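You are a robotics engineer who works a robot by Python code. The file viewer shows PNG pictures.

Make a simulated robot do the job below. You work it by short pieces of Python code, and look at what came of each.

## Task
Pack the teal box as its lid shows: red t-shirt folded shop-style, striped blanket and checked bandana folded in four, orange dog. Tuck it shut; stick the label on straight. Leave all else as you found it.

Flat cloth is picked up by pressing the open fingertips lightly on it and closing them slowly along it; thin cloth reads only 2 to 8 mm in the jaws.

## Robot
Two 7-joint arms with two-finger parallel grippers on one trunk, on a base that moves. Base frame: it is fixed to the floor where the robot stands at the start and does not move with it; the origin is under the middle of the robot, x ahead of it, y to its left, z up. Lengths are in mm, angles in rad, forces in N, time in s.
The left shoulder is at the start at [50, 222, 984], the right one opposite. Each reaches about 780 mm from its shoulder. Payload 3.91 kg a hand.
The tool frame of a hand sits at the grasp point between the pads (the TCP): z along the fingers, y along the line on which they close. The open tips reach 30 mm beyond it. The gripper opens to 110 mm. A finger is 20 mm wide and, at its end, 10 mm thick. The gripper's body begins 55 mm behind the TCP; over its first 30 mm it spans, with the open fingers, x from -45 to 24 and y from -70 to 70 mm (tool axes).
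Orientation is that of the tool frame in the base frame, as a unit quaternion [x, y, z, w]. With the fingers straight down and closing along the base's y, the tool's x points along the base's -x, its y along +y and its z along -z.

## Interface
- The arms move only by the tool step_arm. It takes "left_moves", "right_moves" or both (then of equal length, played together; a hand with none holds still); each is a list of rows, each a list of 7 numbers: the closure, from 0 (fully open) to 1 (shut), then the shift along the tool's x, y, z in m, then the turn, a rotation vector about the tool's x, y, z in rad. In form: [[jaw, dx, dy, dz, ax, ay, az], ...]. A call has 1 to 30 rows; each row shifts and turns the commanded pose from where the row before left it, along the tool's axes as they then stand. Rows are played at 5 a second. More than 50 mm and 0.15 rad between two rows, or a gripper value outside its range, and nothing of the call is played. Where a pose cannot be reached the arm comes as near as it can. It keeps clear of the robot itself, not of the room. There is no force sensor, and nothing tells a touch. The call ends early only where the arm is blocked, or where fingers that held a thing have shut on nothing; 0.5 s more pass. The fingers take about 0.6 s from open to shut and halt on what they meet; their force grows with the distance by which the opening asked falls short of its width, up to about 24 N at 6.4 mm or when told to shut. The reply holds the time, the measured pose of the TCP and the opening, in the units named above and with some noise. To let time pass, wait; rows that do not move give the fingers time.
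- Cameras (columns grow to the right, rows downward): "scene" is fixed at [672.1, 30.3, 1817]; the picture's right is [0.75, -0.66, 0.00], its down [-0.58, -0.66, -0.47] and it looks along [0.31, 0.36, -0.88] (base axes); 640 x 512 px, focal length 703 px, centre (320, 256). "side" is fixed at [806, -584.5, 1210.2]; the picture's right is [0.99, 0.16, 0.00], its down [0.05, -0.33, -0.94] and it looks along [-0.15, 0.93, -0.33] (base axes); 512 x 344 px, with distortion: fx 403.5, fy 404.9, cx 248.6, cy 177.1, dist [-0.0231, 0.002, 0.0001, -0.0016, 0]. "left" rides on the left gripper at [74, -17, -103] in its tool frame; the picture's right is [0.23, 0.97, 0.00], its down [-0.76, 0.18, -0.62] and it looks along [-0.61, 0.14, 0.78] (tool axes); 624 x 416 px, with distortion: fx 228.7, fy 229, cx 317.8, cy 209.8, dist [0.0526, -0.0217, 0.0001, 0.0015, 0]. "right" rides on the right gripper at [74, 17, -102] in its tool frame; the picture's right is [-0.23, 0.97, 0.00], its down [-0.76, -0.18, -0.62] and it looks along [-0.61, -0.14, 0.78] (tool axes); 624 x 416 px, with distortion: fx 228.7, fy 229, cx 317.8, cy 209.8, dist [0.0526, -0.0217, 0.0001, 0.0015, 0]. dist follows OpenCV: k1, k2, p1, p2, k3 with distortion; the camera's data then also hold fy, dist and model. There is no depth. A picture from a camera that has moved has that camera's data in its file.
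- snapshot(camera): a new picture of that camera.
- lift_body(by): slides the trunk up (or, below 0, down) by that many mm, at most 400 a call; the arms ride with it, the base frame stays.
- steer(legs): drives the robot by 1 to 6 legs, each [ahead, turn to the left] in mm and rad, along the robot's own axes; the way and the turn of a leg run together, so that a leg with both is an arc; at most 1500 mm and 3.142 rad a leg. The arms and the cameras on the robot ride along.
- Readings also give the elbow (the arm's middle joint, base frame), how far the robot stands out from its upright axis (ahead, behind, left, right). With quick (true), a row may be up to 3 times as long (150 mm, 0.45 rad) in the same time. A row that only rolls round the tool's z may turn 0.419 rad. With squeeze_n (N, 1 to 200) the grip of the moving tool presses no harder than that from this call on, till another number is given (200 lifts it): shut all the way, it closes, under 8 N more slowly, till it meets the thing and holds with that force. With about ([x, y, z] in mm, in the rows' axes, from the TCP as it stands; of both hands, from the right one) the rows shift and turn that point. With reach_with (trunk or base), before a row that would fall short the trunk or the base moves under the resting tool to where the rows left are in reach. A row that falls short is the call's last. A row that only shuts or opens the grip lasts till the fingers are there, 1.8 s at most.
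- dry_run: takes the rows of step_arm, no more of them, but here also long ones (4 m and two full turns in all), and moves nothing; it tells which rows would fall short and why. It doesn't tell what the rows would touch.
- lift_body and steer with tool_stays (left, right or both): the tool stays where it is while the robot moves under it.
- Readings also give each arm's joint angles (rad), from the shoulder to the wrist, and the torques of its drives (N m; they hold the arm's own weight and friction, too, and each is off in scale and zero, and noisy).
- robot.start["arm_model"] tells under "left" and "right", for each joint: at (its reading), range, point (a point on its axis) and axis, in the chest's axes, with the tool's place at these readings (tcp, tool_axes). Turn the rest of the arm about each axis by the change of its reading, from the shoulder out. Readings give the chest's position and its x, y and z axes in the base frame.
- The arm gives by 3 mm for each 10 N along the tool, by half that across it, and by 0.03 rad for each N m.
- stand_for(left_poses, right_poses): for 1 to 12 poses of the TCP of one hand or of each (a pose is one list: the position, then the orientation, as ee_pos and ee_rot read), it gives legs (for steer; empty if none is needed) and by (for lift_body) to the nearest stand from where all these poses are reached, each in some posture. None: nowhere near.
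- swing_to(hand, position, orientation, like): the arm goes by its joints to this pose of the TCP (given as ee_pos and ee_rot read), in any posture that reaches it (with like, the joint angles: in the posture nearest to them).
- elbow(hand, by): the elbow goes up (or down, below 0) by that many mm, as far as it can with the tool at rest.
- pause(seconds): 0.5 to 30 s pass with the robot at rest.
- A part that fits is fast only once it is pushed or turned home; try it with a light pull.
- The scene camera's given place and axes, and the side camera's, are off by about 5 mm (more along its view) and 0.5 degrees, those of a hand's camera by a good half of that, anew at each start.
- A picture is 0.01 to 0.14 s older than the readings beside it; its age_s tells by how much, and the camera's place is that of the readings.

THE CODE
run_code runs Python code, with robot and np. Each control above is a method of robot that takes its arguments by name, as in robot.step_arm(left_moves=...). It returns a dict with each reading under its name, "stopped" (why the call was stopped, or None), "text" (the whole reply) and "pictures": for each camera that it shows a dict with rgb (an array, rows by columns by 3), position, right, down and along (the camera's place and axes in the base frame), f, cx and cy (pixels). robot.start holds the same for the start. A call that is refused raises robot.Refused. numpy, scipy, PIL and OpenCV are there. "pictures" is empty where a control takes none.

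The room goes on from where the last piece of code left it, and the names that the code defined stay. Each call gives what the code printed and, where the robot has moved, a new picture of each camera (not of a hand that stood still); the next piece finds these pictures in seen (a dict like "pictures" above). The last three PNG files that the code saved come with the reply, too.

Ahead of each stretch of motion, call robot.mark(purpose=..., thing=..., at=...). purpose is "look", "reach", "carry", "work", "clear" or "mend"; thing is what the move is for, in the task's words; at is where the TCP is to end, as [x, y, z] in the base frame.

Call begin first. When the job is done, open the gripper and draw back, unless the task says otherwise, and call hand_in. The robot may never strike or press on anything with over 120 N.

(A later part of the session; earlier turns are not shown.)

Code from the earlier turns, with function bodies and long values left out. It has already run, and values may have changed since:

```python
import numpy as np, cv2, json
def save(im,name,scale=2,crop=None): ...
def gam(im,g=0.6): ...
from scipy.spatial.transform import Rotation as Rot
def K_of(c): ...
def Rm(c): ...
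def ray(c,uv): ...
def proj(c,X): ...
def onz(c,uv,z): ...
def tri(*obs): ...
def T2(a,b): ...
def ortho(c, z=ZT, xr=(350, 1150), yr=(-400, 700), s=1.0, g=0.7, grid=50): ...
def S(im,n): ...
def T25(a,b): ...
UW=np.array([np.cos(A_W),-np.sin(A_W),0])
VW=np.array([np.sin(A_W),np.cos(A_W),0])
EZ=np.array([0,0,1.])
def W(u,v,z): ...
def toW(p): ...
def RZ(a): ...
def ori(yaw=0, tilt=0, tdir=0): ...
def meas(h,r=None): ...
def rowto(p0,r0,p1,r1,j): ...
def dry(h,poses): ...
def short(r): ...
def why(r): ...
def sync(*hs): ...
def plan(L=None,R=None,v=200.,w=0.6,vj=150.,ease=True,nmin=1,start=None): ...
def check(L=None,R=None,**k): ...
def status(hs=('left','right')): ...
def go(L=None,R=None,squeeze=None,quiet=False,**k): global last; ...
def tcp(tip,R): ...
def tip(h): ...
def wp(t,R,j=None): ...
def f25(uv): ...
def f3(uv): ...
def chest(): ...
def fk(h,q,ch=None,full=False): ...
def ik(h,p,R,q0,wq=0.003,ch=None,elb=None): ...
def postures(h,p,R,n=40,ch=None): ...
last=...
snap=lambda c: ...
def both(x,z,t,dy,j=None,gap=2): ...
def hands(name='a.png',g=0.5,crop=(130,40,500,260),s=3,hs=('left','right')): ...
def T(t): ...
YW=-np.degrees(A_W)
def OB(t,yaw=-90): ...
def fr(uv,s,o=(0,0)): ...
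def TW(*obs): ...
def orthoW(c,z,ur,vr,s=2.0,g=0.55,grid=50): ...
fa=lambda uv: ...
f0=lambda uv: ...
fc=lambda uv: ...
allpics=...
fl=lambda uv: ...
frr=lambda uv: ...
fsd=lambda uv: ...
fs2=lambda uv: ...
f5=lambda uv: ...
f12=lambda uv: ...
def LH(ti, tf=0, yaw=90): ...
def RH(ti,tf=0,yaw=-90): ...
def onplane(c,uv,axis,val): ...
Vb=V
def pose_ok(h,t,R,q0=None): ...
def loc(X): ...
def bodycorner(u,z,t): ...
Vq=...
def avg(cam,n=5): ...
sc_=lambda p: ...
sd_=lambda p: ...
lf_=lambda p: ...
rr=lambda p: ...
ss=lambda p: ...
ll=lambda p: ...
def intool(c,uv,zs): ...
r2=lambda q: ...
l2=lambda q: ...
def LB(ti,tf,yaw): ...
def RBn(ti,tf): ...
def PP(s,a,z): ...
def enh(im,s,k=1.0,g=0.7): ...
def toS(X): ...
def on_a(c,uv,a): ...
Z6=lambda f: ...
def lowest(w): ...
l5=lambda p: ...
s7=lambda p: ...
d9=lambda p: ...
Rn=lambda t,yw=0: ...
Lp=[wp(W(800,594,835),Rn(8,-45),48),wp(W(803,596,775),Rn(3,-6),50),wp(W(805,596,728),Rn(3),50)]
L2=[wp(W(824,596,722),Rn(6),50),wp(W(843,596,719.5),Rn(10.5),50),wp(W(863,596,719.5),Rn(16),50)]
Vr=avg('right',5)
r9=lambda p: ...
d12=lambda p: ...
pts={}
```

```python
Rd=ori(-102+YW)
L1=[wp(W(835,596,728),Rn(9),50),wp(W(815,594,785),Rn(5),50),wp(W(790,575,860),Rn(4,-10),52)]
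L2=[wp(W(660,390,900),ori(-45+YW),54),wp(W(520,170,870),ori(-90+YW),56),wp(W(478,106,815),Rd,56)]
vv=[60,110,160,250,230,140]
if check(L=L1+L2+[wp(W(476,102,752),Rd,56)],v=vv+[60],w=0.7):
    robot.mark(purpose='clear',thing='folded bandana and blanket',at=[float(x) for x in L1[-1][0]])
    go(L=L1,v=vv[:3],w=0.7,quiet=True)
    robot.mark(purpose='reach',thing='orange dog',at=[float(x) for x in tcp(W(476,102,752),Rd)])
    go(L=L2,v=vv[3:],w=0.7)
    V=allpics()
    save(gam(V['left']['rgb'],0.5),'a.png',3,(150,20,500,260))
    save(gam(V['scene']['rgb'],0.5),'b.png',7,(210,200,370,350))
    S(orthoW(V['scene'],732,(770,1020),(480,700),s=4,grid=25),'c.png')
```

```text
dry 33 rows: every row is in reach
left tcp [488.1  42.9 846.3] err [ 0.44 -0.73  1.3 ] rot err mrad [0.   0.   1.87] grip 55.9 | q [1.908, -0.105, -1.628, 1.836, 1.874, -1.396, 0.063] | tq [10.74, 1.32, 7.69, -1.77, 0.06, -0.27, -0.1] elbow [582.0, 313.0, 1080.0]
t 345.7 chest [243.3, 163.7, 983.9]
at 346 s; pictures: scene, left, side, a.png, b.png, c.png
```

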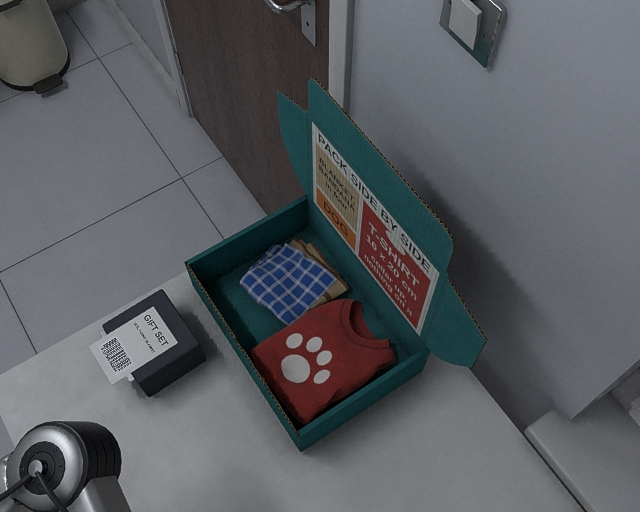

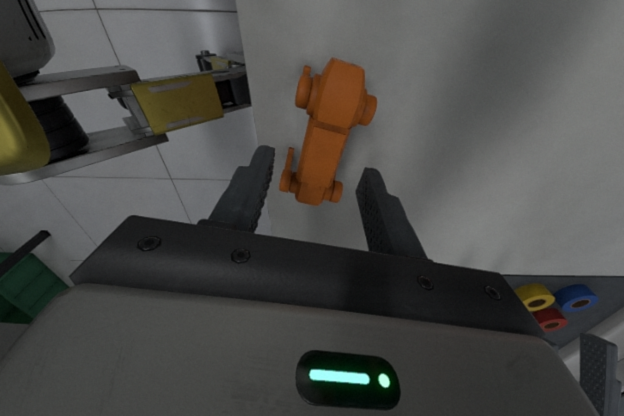

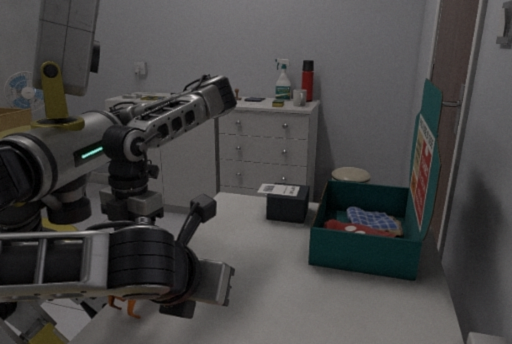

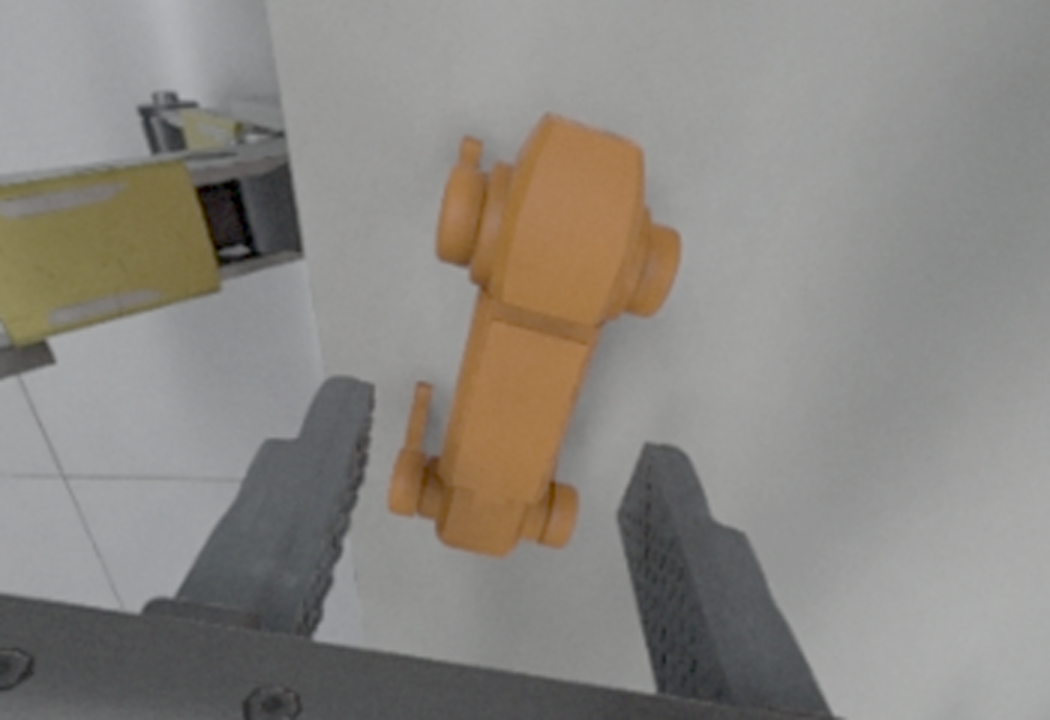

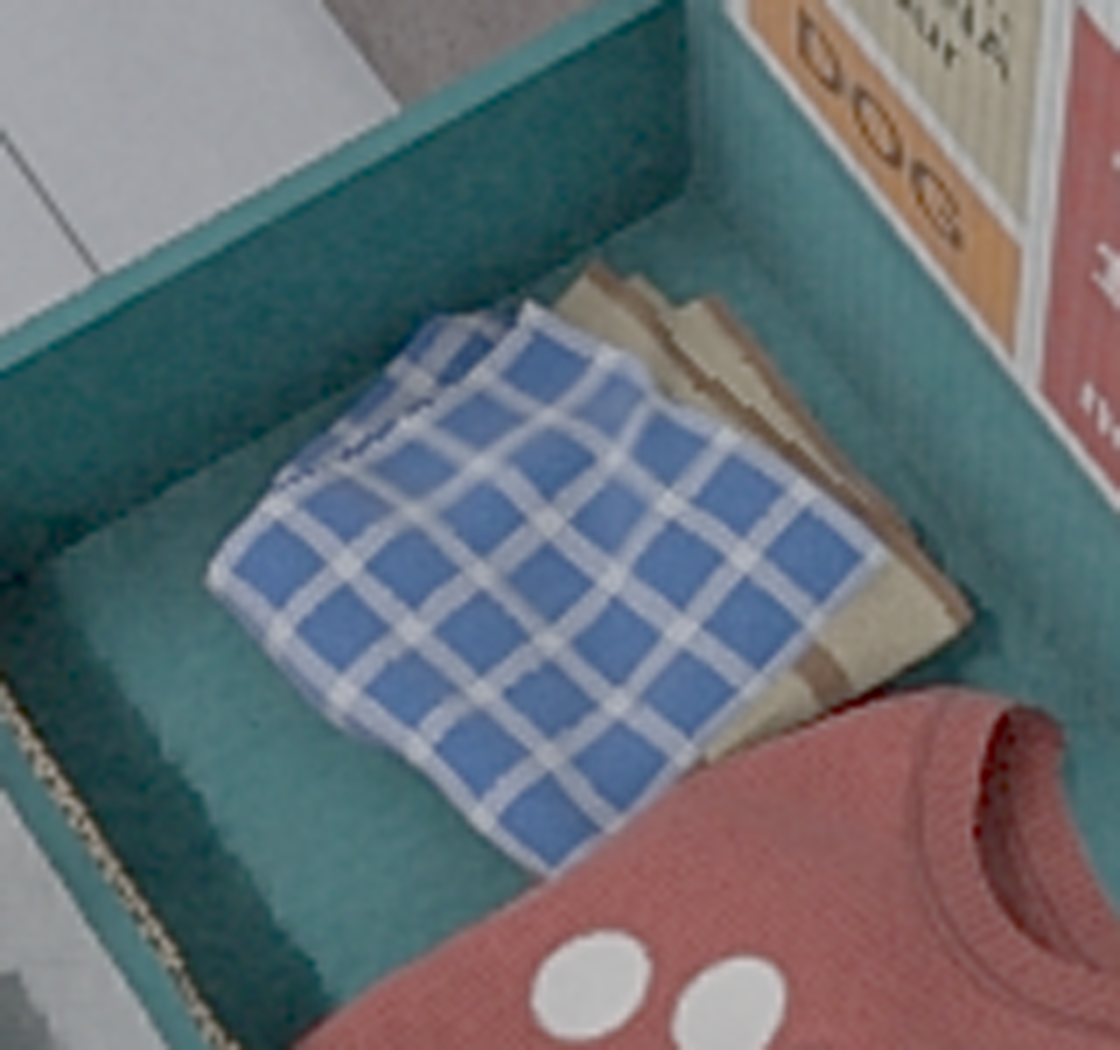

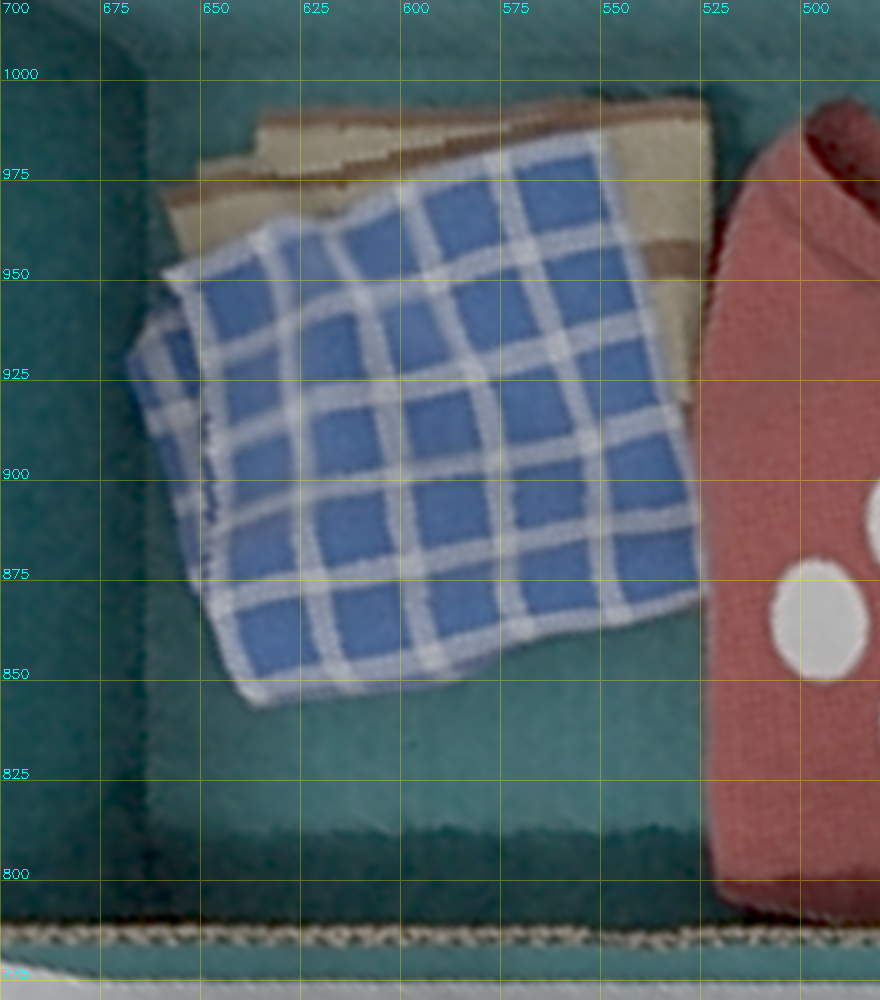

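```python
cs=np.array([toW(onz(V['left'],fr(q,3,(150,20)),779)) for q in [(492,322),(587,345),(453,487),(540,500)]]); print(np.round(cs,1))
cc=cs.mean(0); ax=cs[:2].mean(0)-cs[2:].mean(0); hdg=np.degrees(np.arctan2(ax[1],ax[0])); print(cc,hdg)
for q in [(548,113),(642,150),(440,545),(508,556),(437,235),(682,240),(390,500),(578,495)]: print(q,np.round(toW(onz(V['left'],fr(q,3,(150,20)),772))))
G=np.array([(cc[0]+476)/2,(cc[1]+102)/2+1])
Rd=ori(-102+YW)
go(L=[wp(W(*G,790),Rd,54),wp(W(*G,753),Rd,52)],v=[90,70],quiet=True)
go(L=[(None,None,0)],vj=70,squeeze=15)
V=allpics()
save(gam(V['left']['rgb'],0.5),'a.png',3,(150,0,500,260))
save(gam(V['right']['rgb'],0.5),'b.png',5,(90,50,260,230))
```

```text
[[476.  123.5 779. ]
 [499.7 118.3 779. ]
 [465.2  76.4 779. ]
 [490.5  72.5 779. ]]
[482.86  97.7  779.  ] 77.8965722565096
(548, 113) [487. 165. 772.]
(642, 150) [508. 159. 772.]
(440, 545) [460.  50. 772.]
(508, 556) [482.  46. 772.]
(437, 235) [463. 141. 772.]
(682, 240) [520. 141. 772.]
(390, 500) [445.  67. 772.]
(578, 495) [502.  70. 772.]
left tcp [489.   37.7 783.5] err [ 0.58 -0.64  0.5 ] rot err mrad [0.   0.   1.87] grip 32.4 | q [1.815, -0.154, -1.768, 1.829, 1.752, -1.286, 0.091] | tq [11.41, 1.44, 7.42, -1.0, -0.04, -0.19, -0.07] elbow [587.0, 298.0, 1051.0]
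t 349.3 chest [243.3, 163.7, 984.2]
at 349 s; pictures: scene, left, side, a.png, b.png
```

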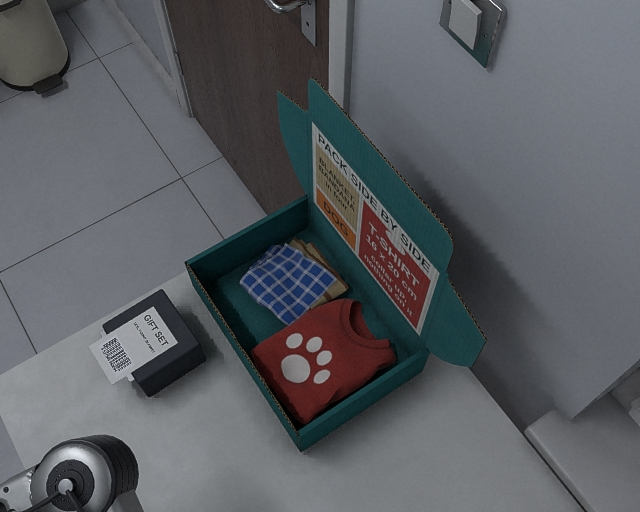

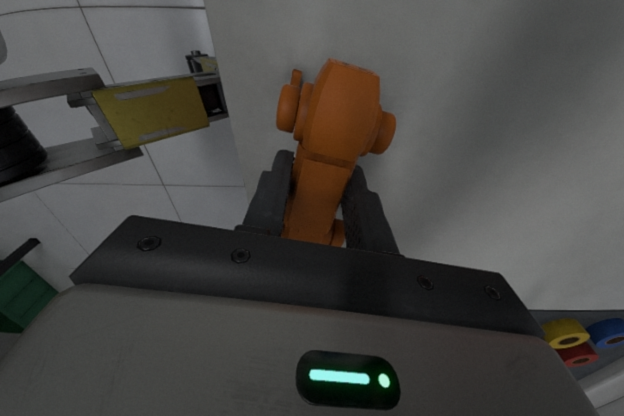

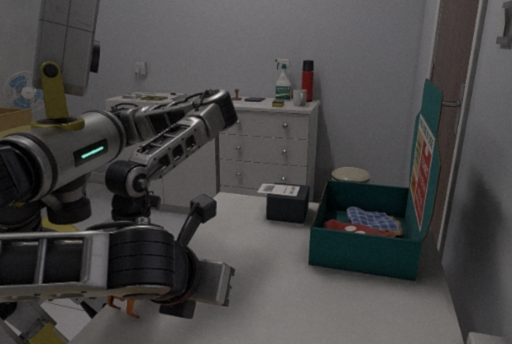

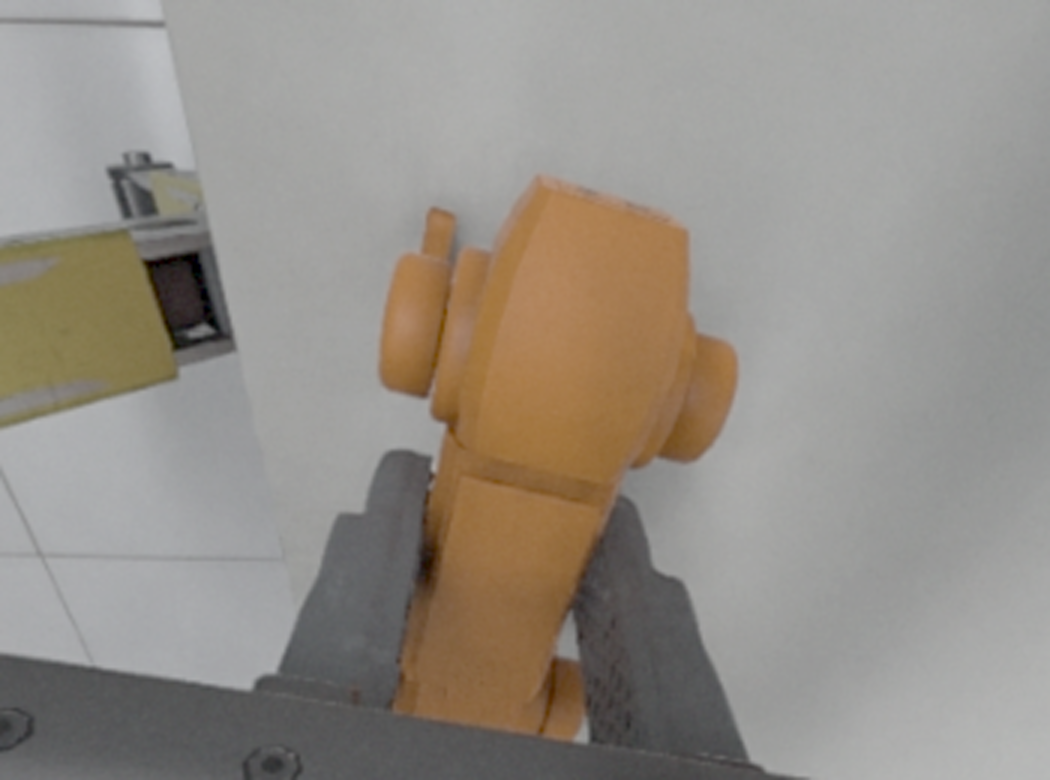

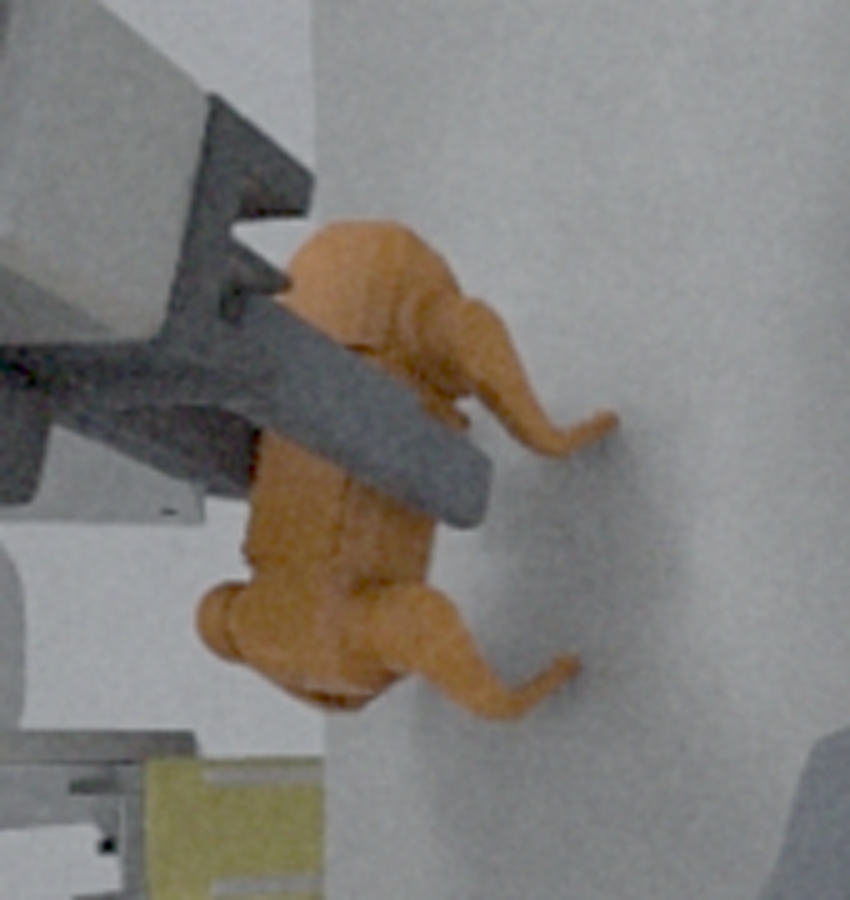

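```python
Lp=[wp(W(G[0]+2,G[1]+4,800),Rd),wp(W(530,180,870),ori(-100+YW)),wp(W(720,460,890),ori(-93+YW)),wp(W(808,585,868),OB(3)),wp(W(817,592,820),OB(3)),wp(W(817,592,766),OB(3.2))]
vv=[90,180,240,200,110,70]
L2=[wp(W(823,592,759),OB(3.8)),wp(W(823,592,756.5),OB(3.8))]
if check(L=Lp+L2,v=vv+[30,20]):
    robot.mark(purpose='carry',thing='orange dog to the front left of the box',at=[float(x) for x in L2[-1][0]])
    go(L=Lp[:5],v=vv[:5])
    V=allpics()
    save(gam(V['left']['rgb'],0.5),'a.png',3,(150,0,500,260))
    save(gam(V['scene']['rgb'],0.5),'b.png',6,(170,200,340,370))
```

```text
dry 28 rows: every row is in reach
left tcp [883.5 483.5 849.1] err [-1.31  1.32 -0.86] rot err mrad [-2.16  4.32  5.77] grip 32.4 | q [1.689, 0.483, -1.655, 0.483, 1.649, -1.602, -1.628] | tq [20.33, -0.19, 4.3, -0.32, 0.02, -0.14, -0.09] elbow [587.0, 484.0, 1014.0]
t 354.1 chest [243.3, 163.8, 983.4]
at 354 s; pictures: scene, left, side, a.png, b.png
```

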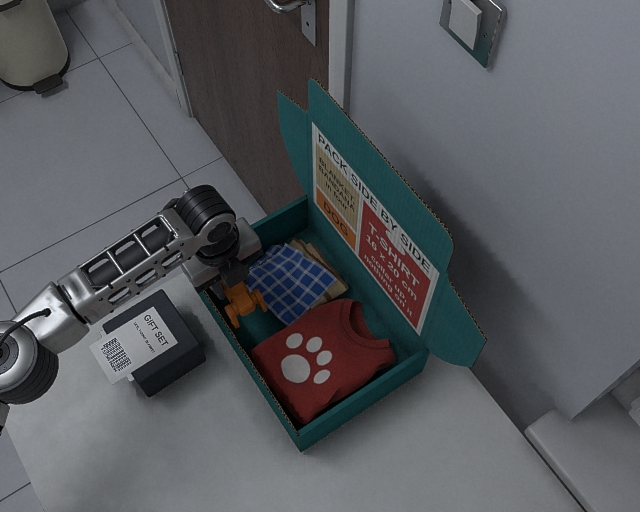

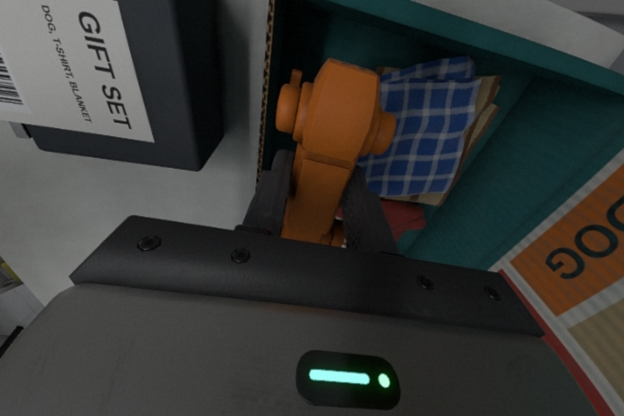

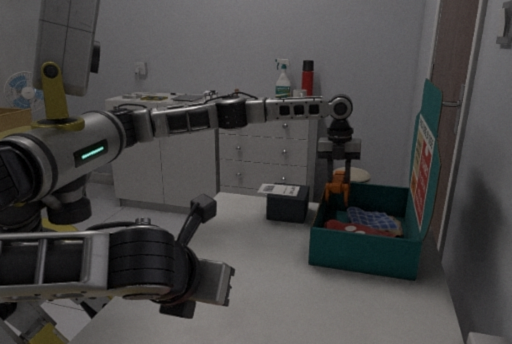

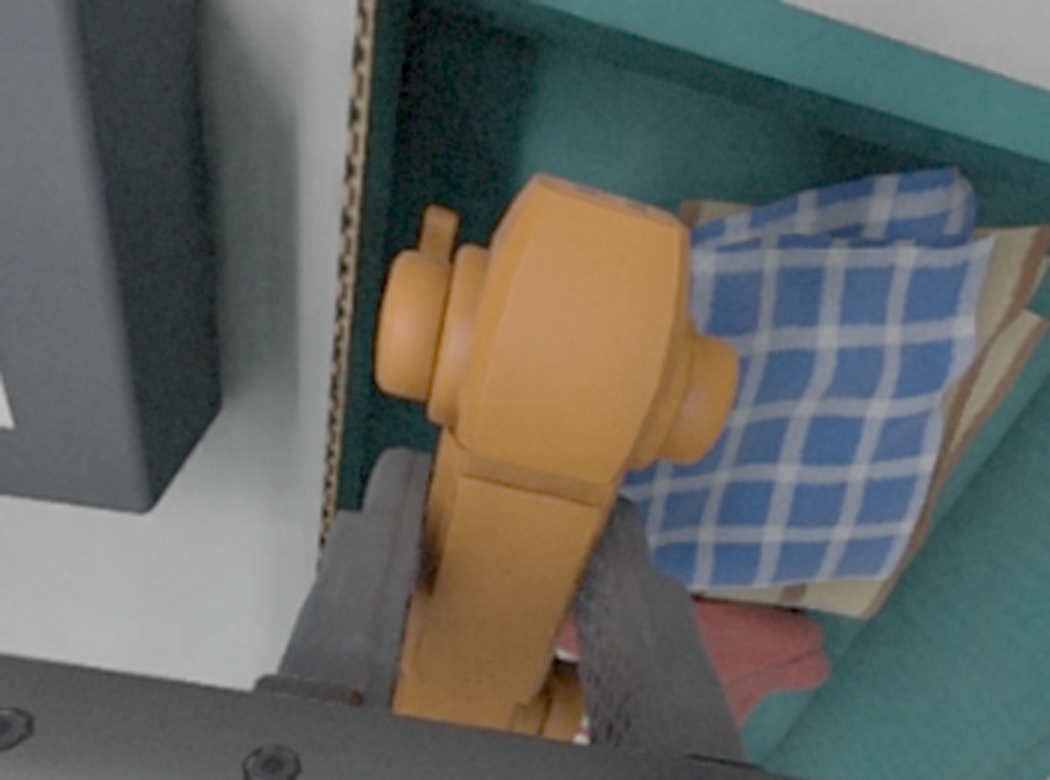

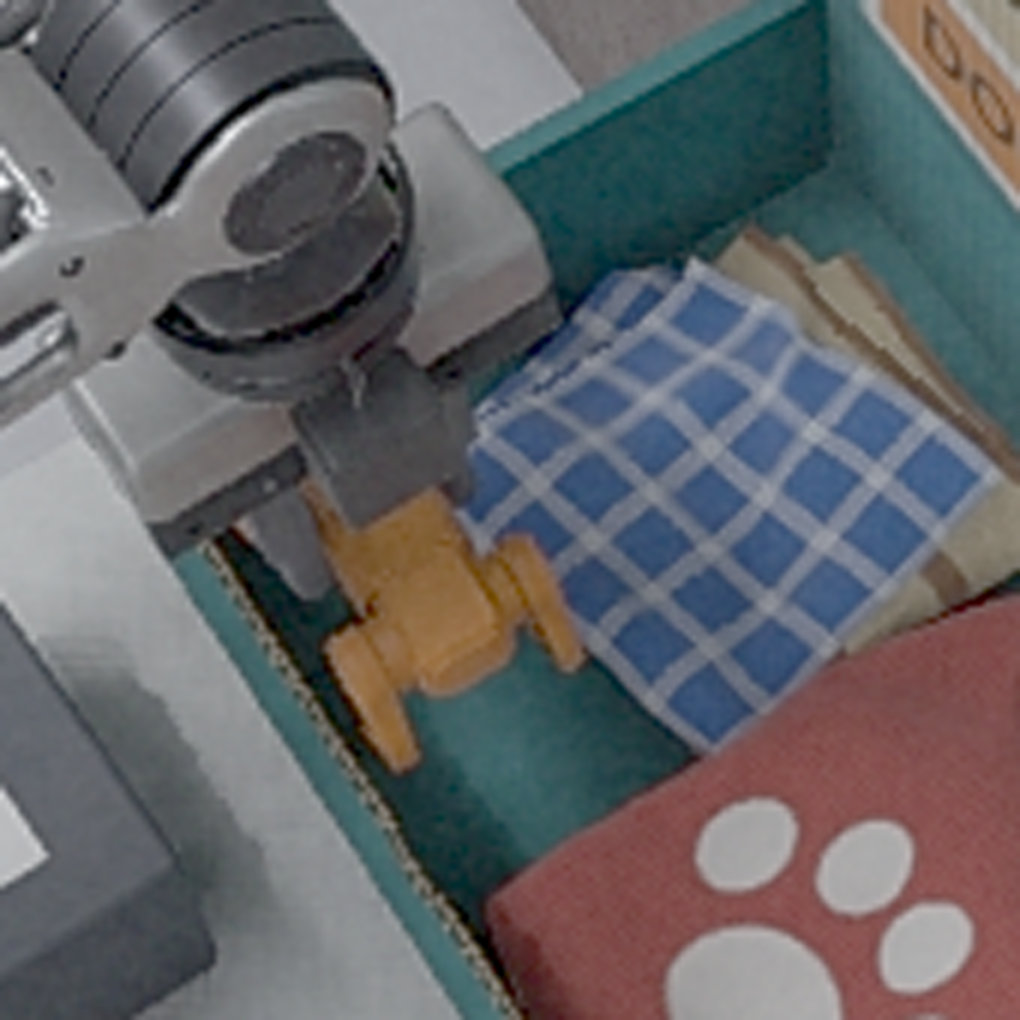

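```python
go(L=[wp(W(816,593,768),OB(3.2)),wp(W(822,593,760),OB(3.6)),wp(W(823,593,757.3),OB(3.8))],v=[70,25,15])
a0=snap('scene')
robot.mark(purpose='clear',thing='orange dog',at=[float(x) for x in tcp(W(818,590,830),OB(3.8))])
go(L=[(None,None,41)],vj=60,squeeze=200)
V=allpics()
save(gam(V['left']['rgb'],0.45),'a.png',3,(150,0,500,260))
save(gam(V['scene']['rgb'],0.5),'b.png',6,(170,200,340,370))
```

```text
left tcp [889.6 483.6 788.1] err [-0.88  1.14  0.87] rot err mrad [-1.04  6.88  2.95] grip 32.4 | q [1.588, 0.466, -1.698, 0.45, 1.693, -1.473, -1.648] | tq [18.03, -0.64, 3.77, -0.57, 0.05, -0.08, -0.09] elbow [590.0, 479.0, 986.0]
t 356.0 chest [243.1, 163.7, 984.2]
left tcp [889.2 483.4 786.8] err [-1.28  0.94 -0.43] rot err mrad [-5.5   2.87  1.32] grip 41.0 | q [1.587, 0.48, -1.696, 0.476, 1.693, -1.466, -1.639] | tq [19.29, -0.4, 4.08, -0.7, -0.01, -0.13, -0.07] elbow [589.0, 483.0, 986.0]
t 357.6 chest [243.3, 163.7, 984.2]
at 358 s; pictures: scene, left, side, a.png, b.png
```

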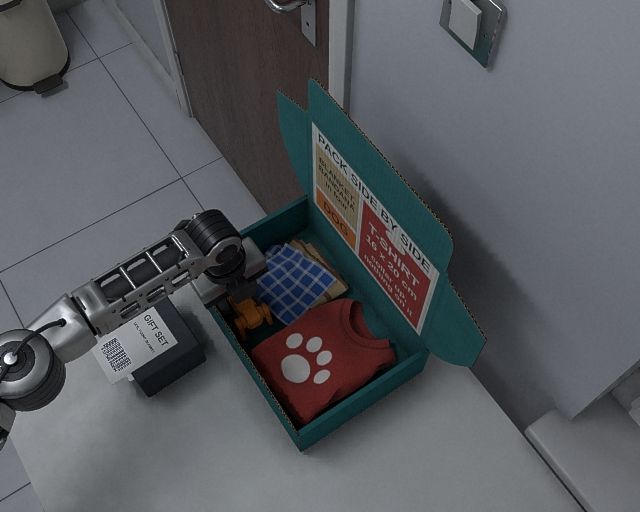

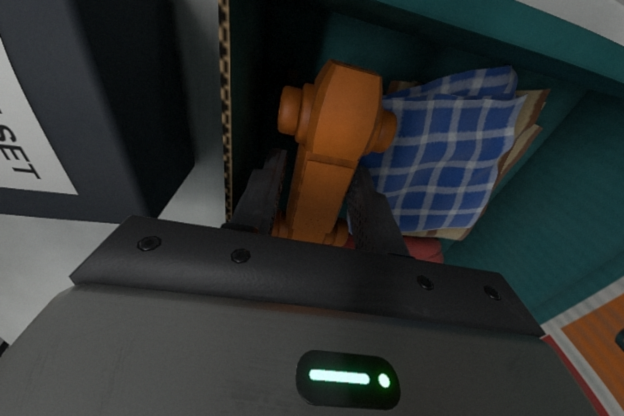

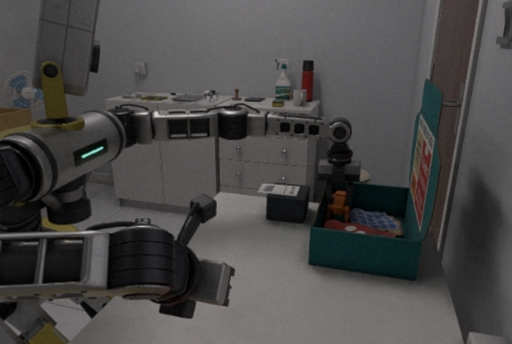

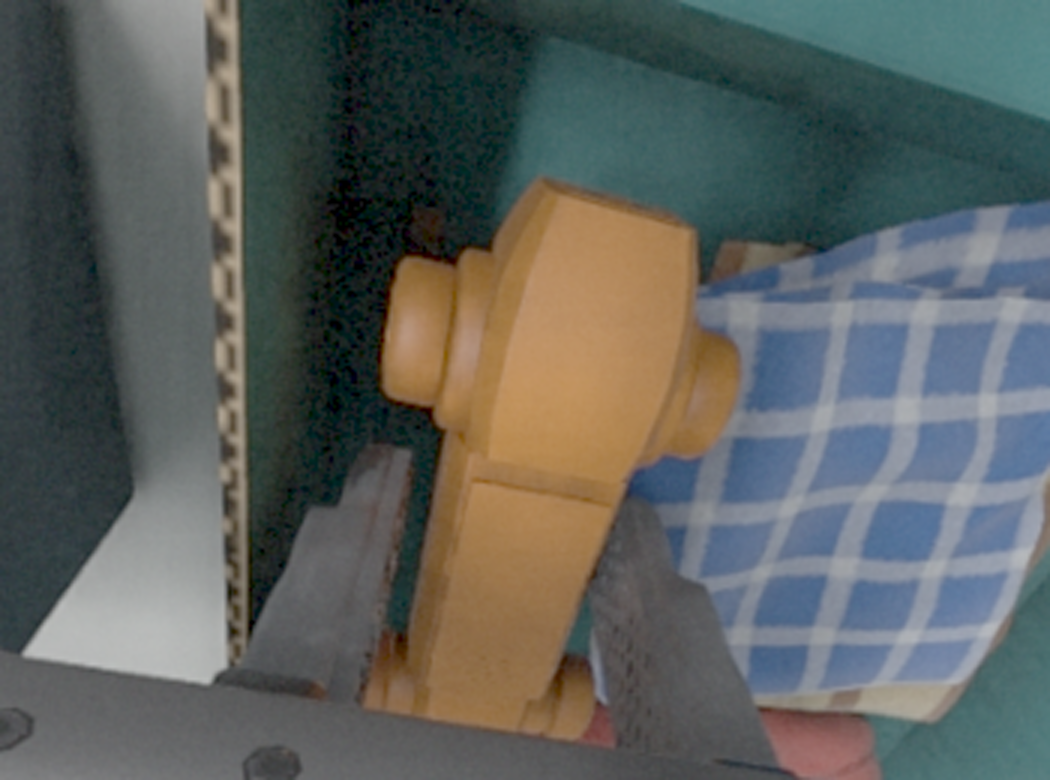

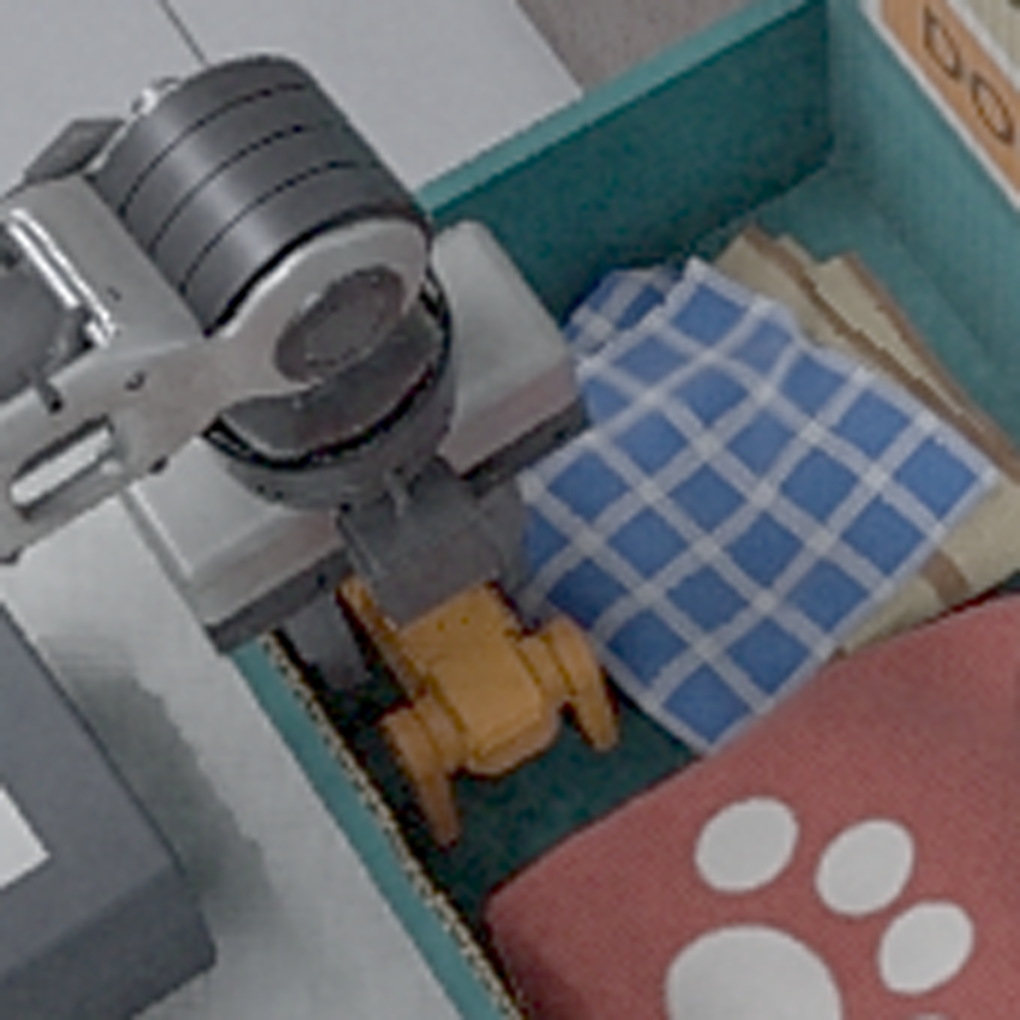

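```python
Vs=avg('scene',6);Vd=avg('side',8)
save(gam(Vs['rgb'],0.55),'a.png',4,(255,65,505,385))
save(gam(Vd['rgb'],0.45),'b.png',6,(370,70,470,290))
save(gam(Vq['left']['rgb'],0.5),'c.png',2)
```

```text
at 358 s; pictures: a.png, b.png, c.png
```

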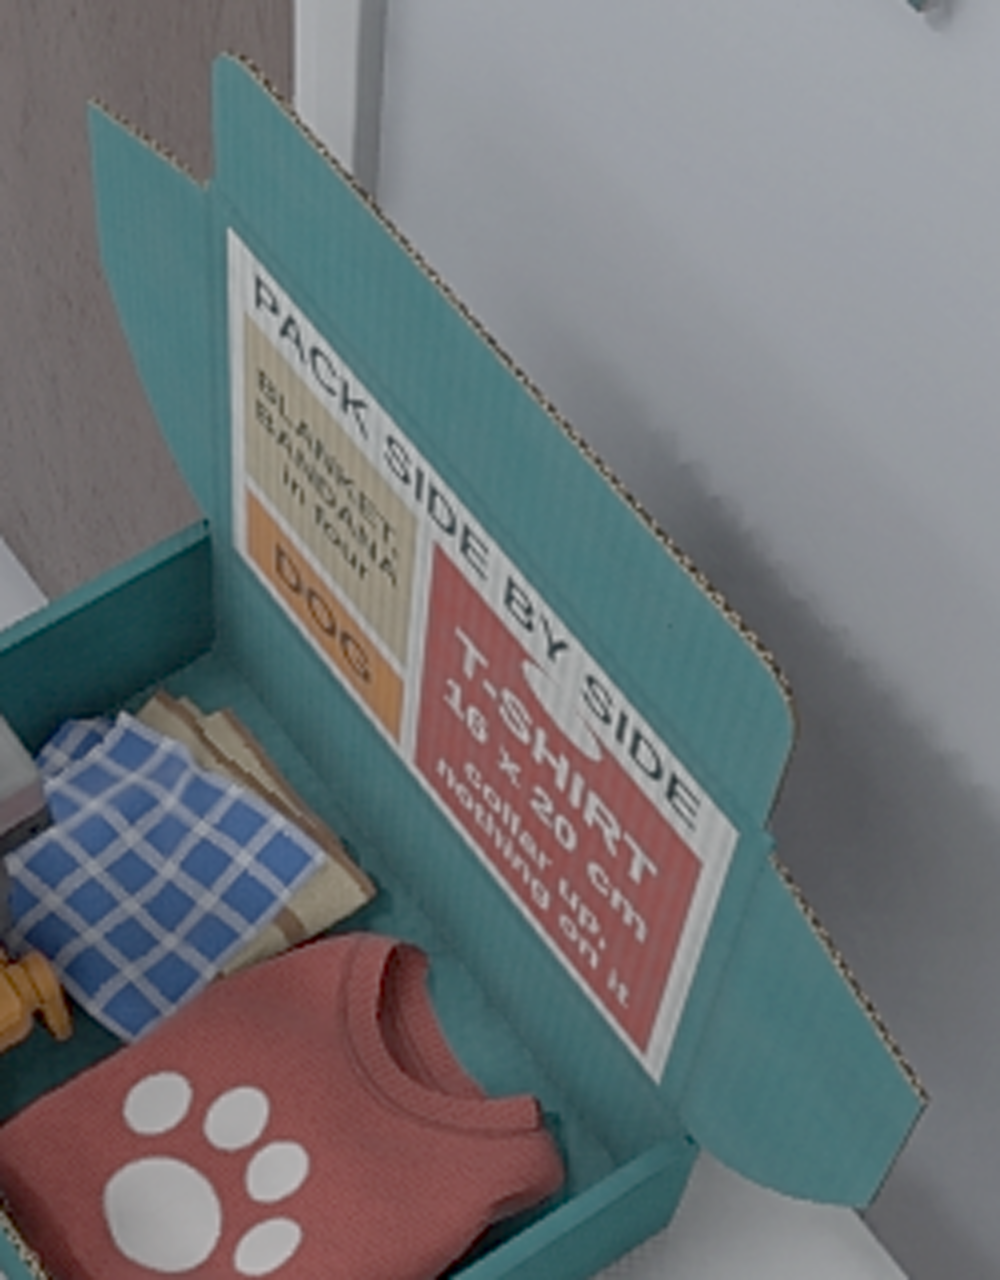

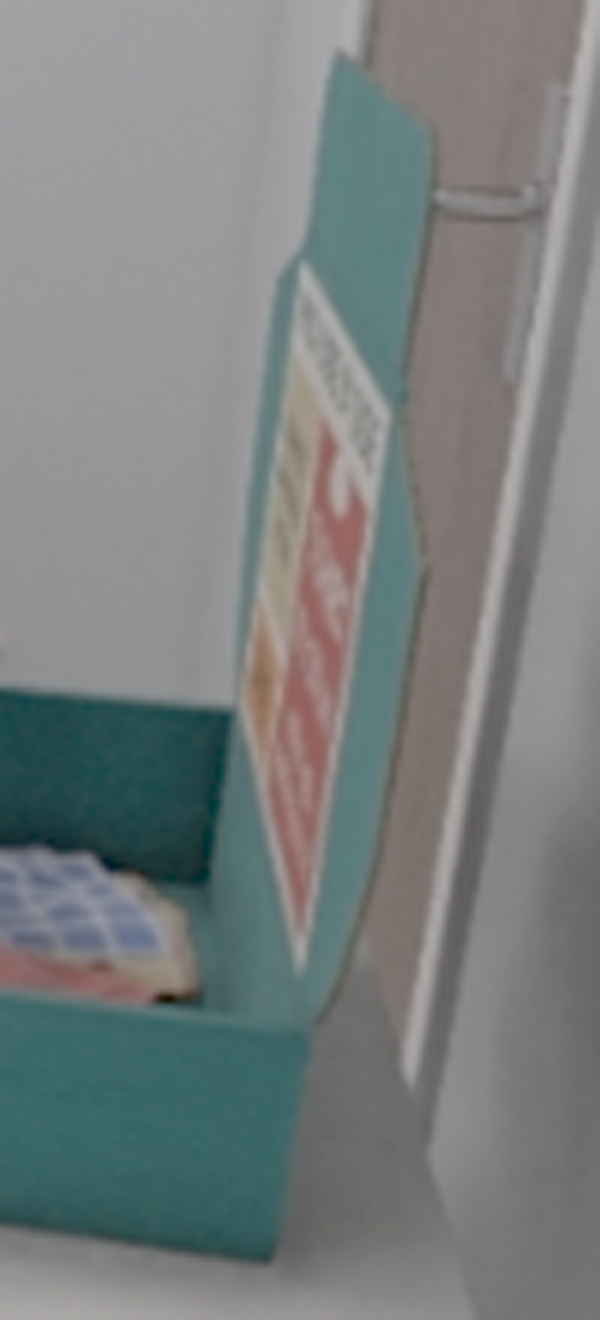

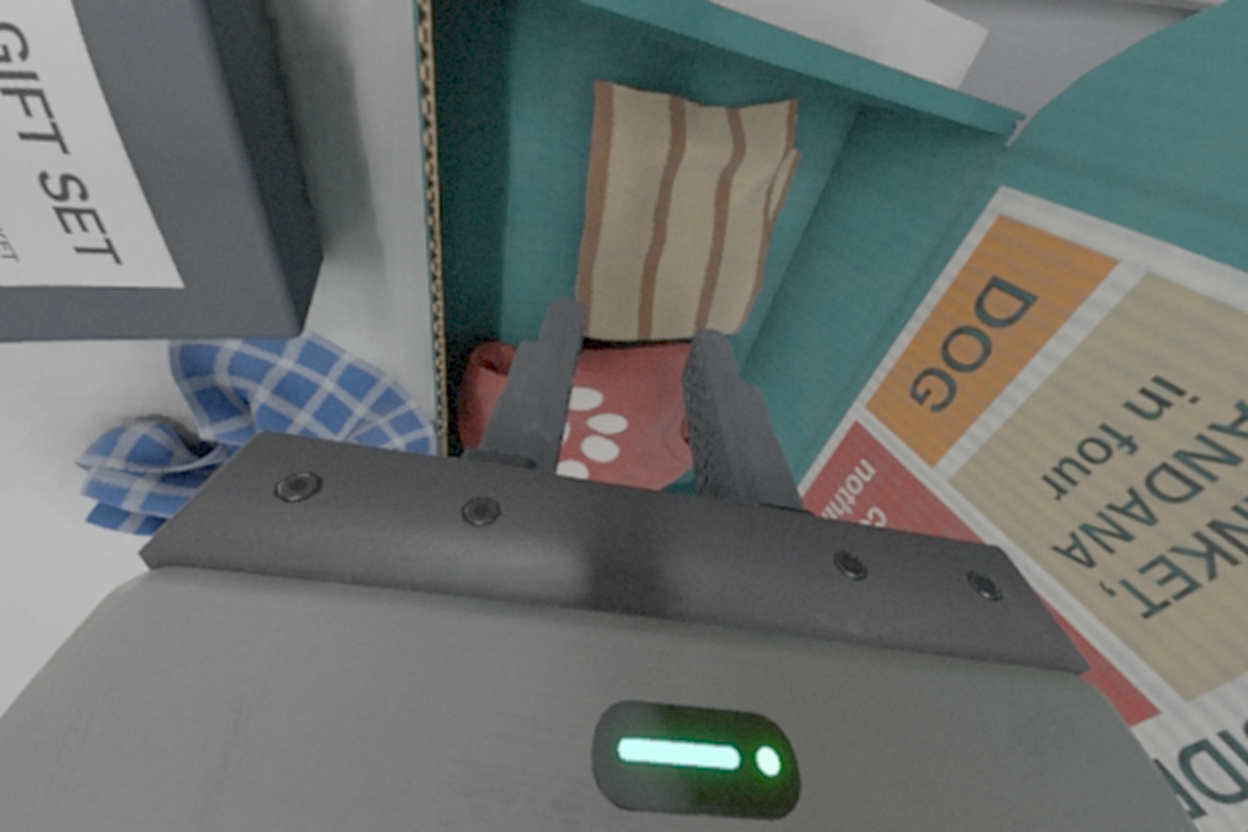

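```python
s4=lambda p:(Vs,fr(p,4,(255,65))); d6=lambda p:(Vd,fr(p,6,(370,70)))
for nm,a,b in [('sheet TL',(228,227),(303,262)),('sheet TR',(740,830),(390,415)),('sheet BR',(660,1083),(301,975)),('sheet BL',(233,552),(240,703)),('Rflap top outer',(928,1100),(428,570)),('Rflap top inner',(772,850),(400,425)),('lid TR',(768,830),(405,385)),('Lflap top outer',(90,100),(278,275)),('lid TL',(210,187),(303,250)),('front flap TL',(228,55),(340,48)),('front flap TR',(790,690),(433,135)),('hinge R',(695,1140),(310,1025)),('hinge L',(208,522),(235,708)),('Rflap mid',(868,1205),(400,740))]:
    print(nm,TW(s4(a),d6(b)))
print('lid plane points')
for nm,a in [('Rflap top outer',(928,1100)),('Rflap mid',(868,1205)),('R c1',(800,1200)),('R c2',(745,1180)),('R c3',(700,1145)),('Rflap top inner',(772,850)),('crease R lo',(685,1105)),('crease R hi',(752,880)),('Lflap top outer',(90,100)),('Lflap mid',(103,265)),('L c1',(150,400)),('L c2',(180,480)),('L c3',(205,518)),('Lflap top inner',(205,190)),('crease L',(212,400)),('ff L base',(213,180)),('ff L up',(213,75)),('ff TL',(235,55)),('ff TR',(775,665)),('ff R up',(797,730)),('ff R base',(768,825)),('ff crease L',(250,235)),('ff crease R',(720,775))]:
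    print(nm,onplane(*s4(a),0,1007))
```

```text
sheet TL (array([1008.48,  661.53, 1019.3 ]), [5.4, 5.4])
sheet TR (array([1008.76,  368.63, 1020.6 ]), [5.7, 5.7])
sheet BR (array([1007.09,  365.19,  817.2 ]), [4.9, 4.9])
sheet BL (array([1006.22,  656.4 ,  814.3 ]), [4.2, 4.2])
Rflap top outer (array([1009.79,  269.74,  997.2 ]), [4.8, 4.8])
Rflap top inner (array([1011.53,  357.4 , 1020.5 ]), [6.8, 6.8])
lid TR (array([1010.59,  360.  , 1032.8 ]), [5.7, 5.7])
Lflap top outer (array([1008.96,  757.29,  996.2 ]), [5.3, 5.3])
lid TL (array([1010.66,  678.15, 1022.3 ]), [6.5, 6.5])
front flap TL (array([1009.78,  659.28, 1110.7 ]), [3.7, 3.7])
front flap TR (array([1008.62,  367.4 , 1111.7 ]), [5.7, 5.7])
hinge R (array([1007.84,  341.49,  809.4 ]), [3.7, 3.7])
hinge L (array([1008.13,  680.54,  803.5 ]), [5.4, 5.4])
Rflap mid (array([1001.4 ,  262.91,  943.2 ]), [2.9, 2.9])
lid plane points
Rflap top outer [1007.   266.4 1016. ]
Rflap mid [1007.   266.6  920.7]
R c1 [1007.   289.5  872. ]
R c2 [1007.   312.7  839.4]
R c3 [1007.   335.9  824.2]
Rflap top inner [1007.   349.8 1047.2]
crease R lo [1007.   348.2  838.9]
crease R hi [1007.   353.1 1020.7]
Lflap top outer [1007.   744.5 1014.4]
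Lflap mid [1007.   744.5  917.3]
L c1 [1007.   713.2  861.3]
L c2 [1007.   691.9  828.5]
L c3 [1007.   672.9  823.5]
Lflap top inner [1007.   665.8 1041.5]
crease L [1007.   664.9  917.1]
ff L base [1007.   660.4 1052.2]
ff L up [1007.   658.9 1106.5]
ff TL [1007.   645.5 1128.2]
ff TR [1007.   369.7 1130.9]
ff R up [1007.   355.5 1114.3]
ff R base [1007.   354.2 1056.9]
ff crease L [1007.   637.3 1046.1]
ff crease R [1007.   376.9 1053.8]
at 358 s; pictures: none, as the robot has not moved
```

```python
for q in [(222,20),(228,300),(237,620)]: print(np.round(toW(onz(V['left'],fr(q,3,(150,0)),806)),1))
Rv=OB(0)
Lp=[wp(W(825,593,790),OB(4),42),wp(W(818,585,835),OB(3),40),wp(W(783,500,838),OB(1),30),wp(W(778,480,815),Rv,28),wp(W(778,480,782),Rv,28)]
Ld=[wp(W(u,v_,783),Rv,0) for u,v_ in [(766,400),(745,325),(650,230),(541,167)]]
print(check(L=Lp+Ld,v=120))
# postures for the flap work with the hinge at u=770, centre v=200
UH,ZH,CV,HW=770.,805.,200.,156.
def WR(M): return Rot.from_matrix(np.array([UW,VW,EZ]).T@M)
def flap_pose(side,th,ph,r,l,p,camtop,UH=None,CV=None):
    UH=UH or globals()['UH']; CV=CV or globals()['CV']
    th,ph,p=np.radians([th,ph,p]); el=np.array([-np.cos(th),0,np.sin(th)]); nin=np.array([-np.sin(th),0,-np.cos(th)])
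    er=np.cos(ph)*np.array([0,side,0])+np.sin(ph)*nin
    P=np.array([UH,CV+side*HW,ZH])+l*el+r*er
    z=-(np.sin(p)*er+np.cos(p)*el); x=(-np.cos(p)*er+np.sin(p)*el)*(1 if camtop else -1)
    return W(*P),WR(np.array([x,np.cross(z,x),z]).T)
for h,side,ct in (('left',1,False),('right',-1,True)):
    q=np.array(last[h+'_joint angles'])
    for th,ph in [(90,0),(90,30),(90,60),(90,95),(70,95),(50,93)]:
        P,R=flap_pose(side,th,ph,58,170,55,ct); q,e=ik(h,tcp(P,R),R,q)
        print(h,th,ph,np.round(toW(P)),np.round(q,2),round(float(e),3),np.round(toW(fk(h,q,None,True)[2][3])))
```

```text
[777.4 665.5 806. ]
[777.4 642.9 806. ]
[777.8 598.4 806. ]
dry 29 rows: every row is in reach
True
left 90 0 [770. 414. 975.] [ 1.58  0.61 -1.03  0.8   2.16 -1.75 -1.22] 0.0 [500. 590. 998.]
left 90 30 [741. 406. 975.] [ 1.41  0.99 -0.95  1.6   1.96 -1.21 -0.51] 0.0 [418. 669. 967.]
left 90 60 [720. 385. 975.] [ 1.4   1.04 -0.94  2.07  1.33 -1.16  0.44] 0.0 [405. 677. 968.]
left 90 95 [712. 351. 975.] [ 1.61  0.67 -1.16  2.16  0.86 -1.76  1.29] 0.0 [ 490.  603. 1001.]
left 70 95 [658. 351. 945.] [ 2.    0.67 -1.85  2.51  0.55 -1.73  1.92] 0.076 [ 470.  603. 1081.]
left 50 93 [616. 353. 898.] [ 2.25 -0.18 -2.57  2.51  0.66 -2.01  3.  ] 0.239 [ 497.  368. 1153.]
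right 90 0 [770. -14. 975.] [ 1.94  0.89 -1.81  1.04 -0.46  1.5  -1.33] 0.0 [ 488. -232. 1052.]
right 90 30 [741.  -6. 975.] [ 2.13  1.24 -1.87  1.74 -0.85  0.94 -0.62] 0.0 [ 401. -294. 1040.]
right 90 60 [720.  15. 975.] [ 2.2   1.27 -1.83  2.18 -1.7   0.9   0.58] 0.0 [ 389. -298. 1043.]
right 90 95 [712.  49. 975.] [ 2.25  0.81 -1.84  2.25 -2.03  1.46  1.6 ] 0.0 [ 470. -216. 1117.]
right 70 95 [658.  49. 945.] [ 2.55  0.41 -2.3   2.51 -2.2   1.53  2.35] 0.194 [ 456. -119. 1209.]
right 50 93 [616.  47. 898.] [ 2.26 -0.18 -2.51  2.51 -2.2   2.01  3.  ] 0.361 [ 514.   55. 1157.]
at 358 s; pictures: scene, side
```

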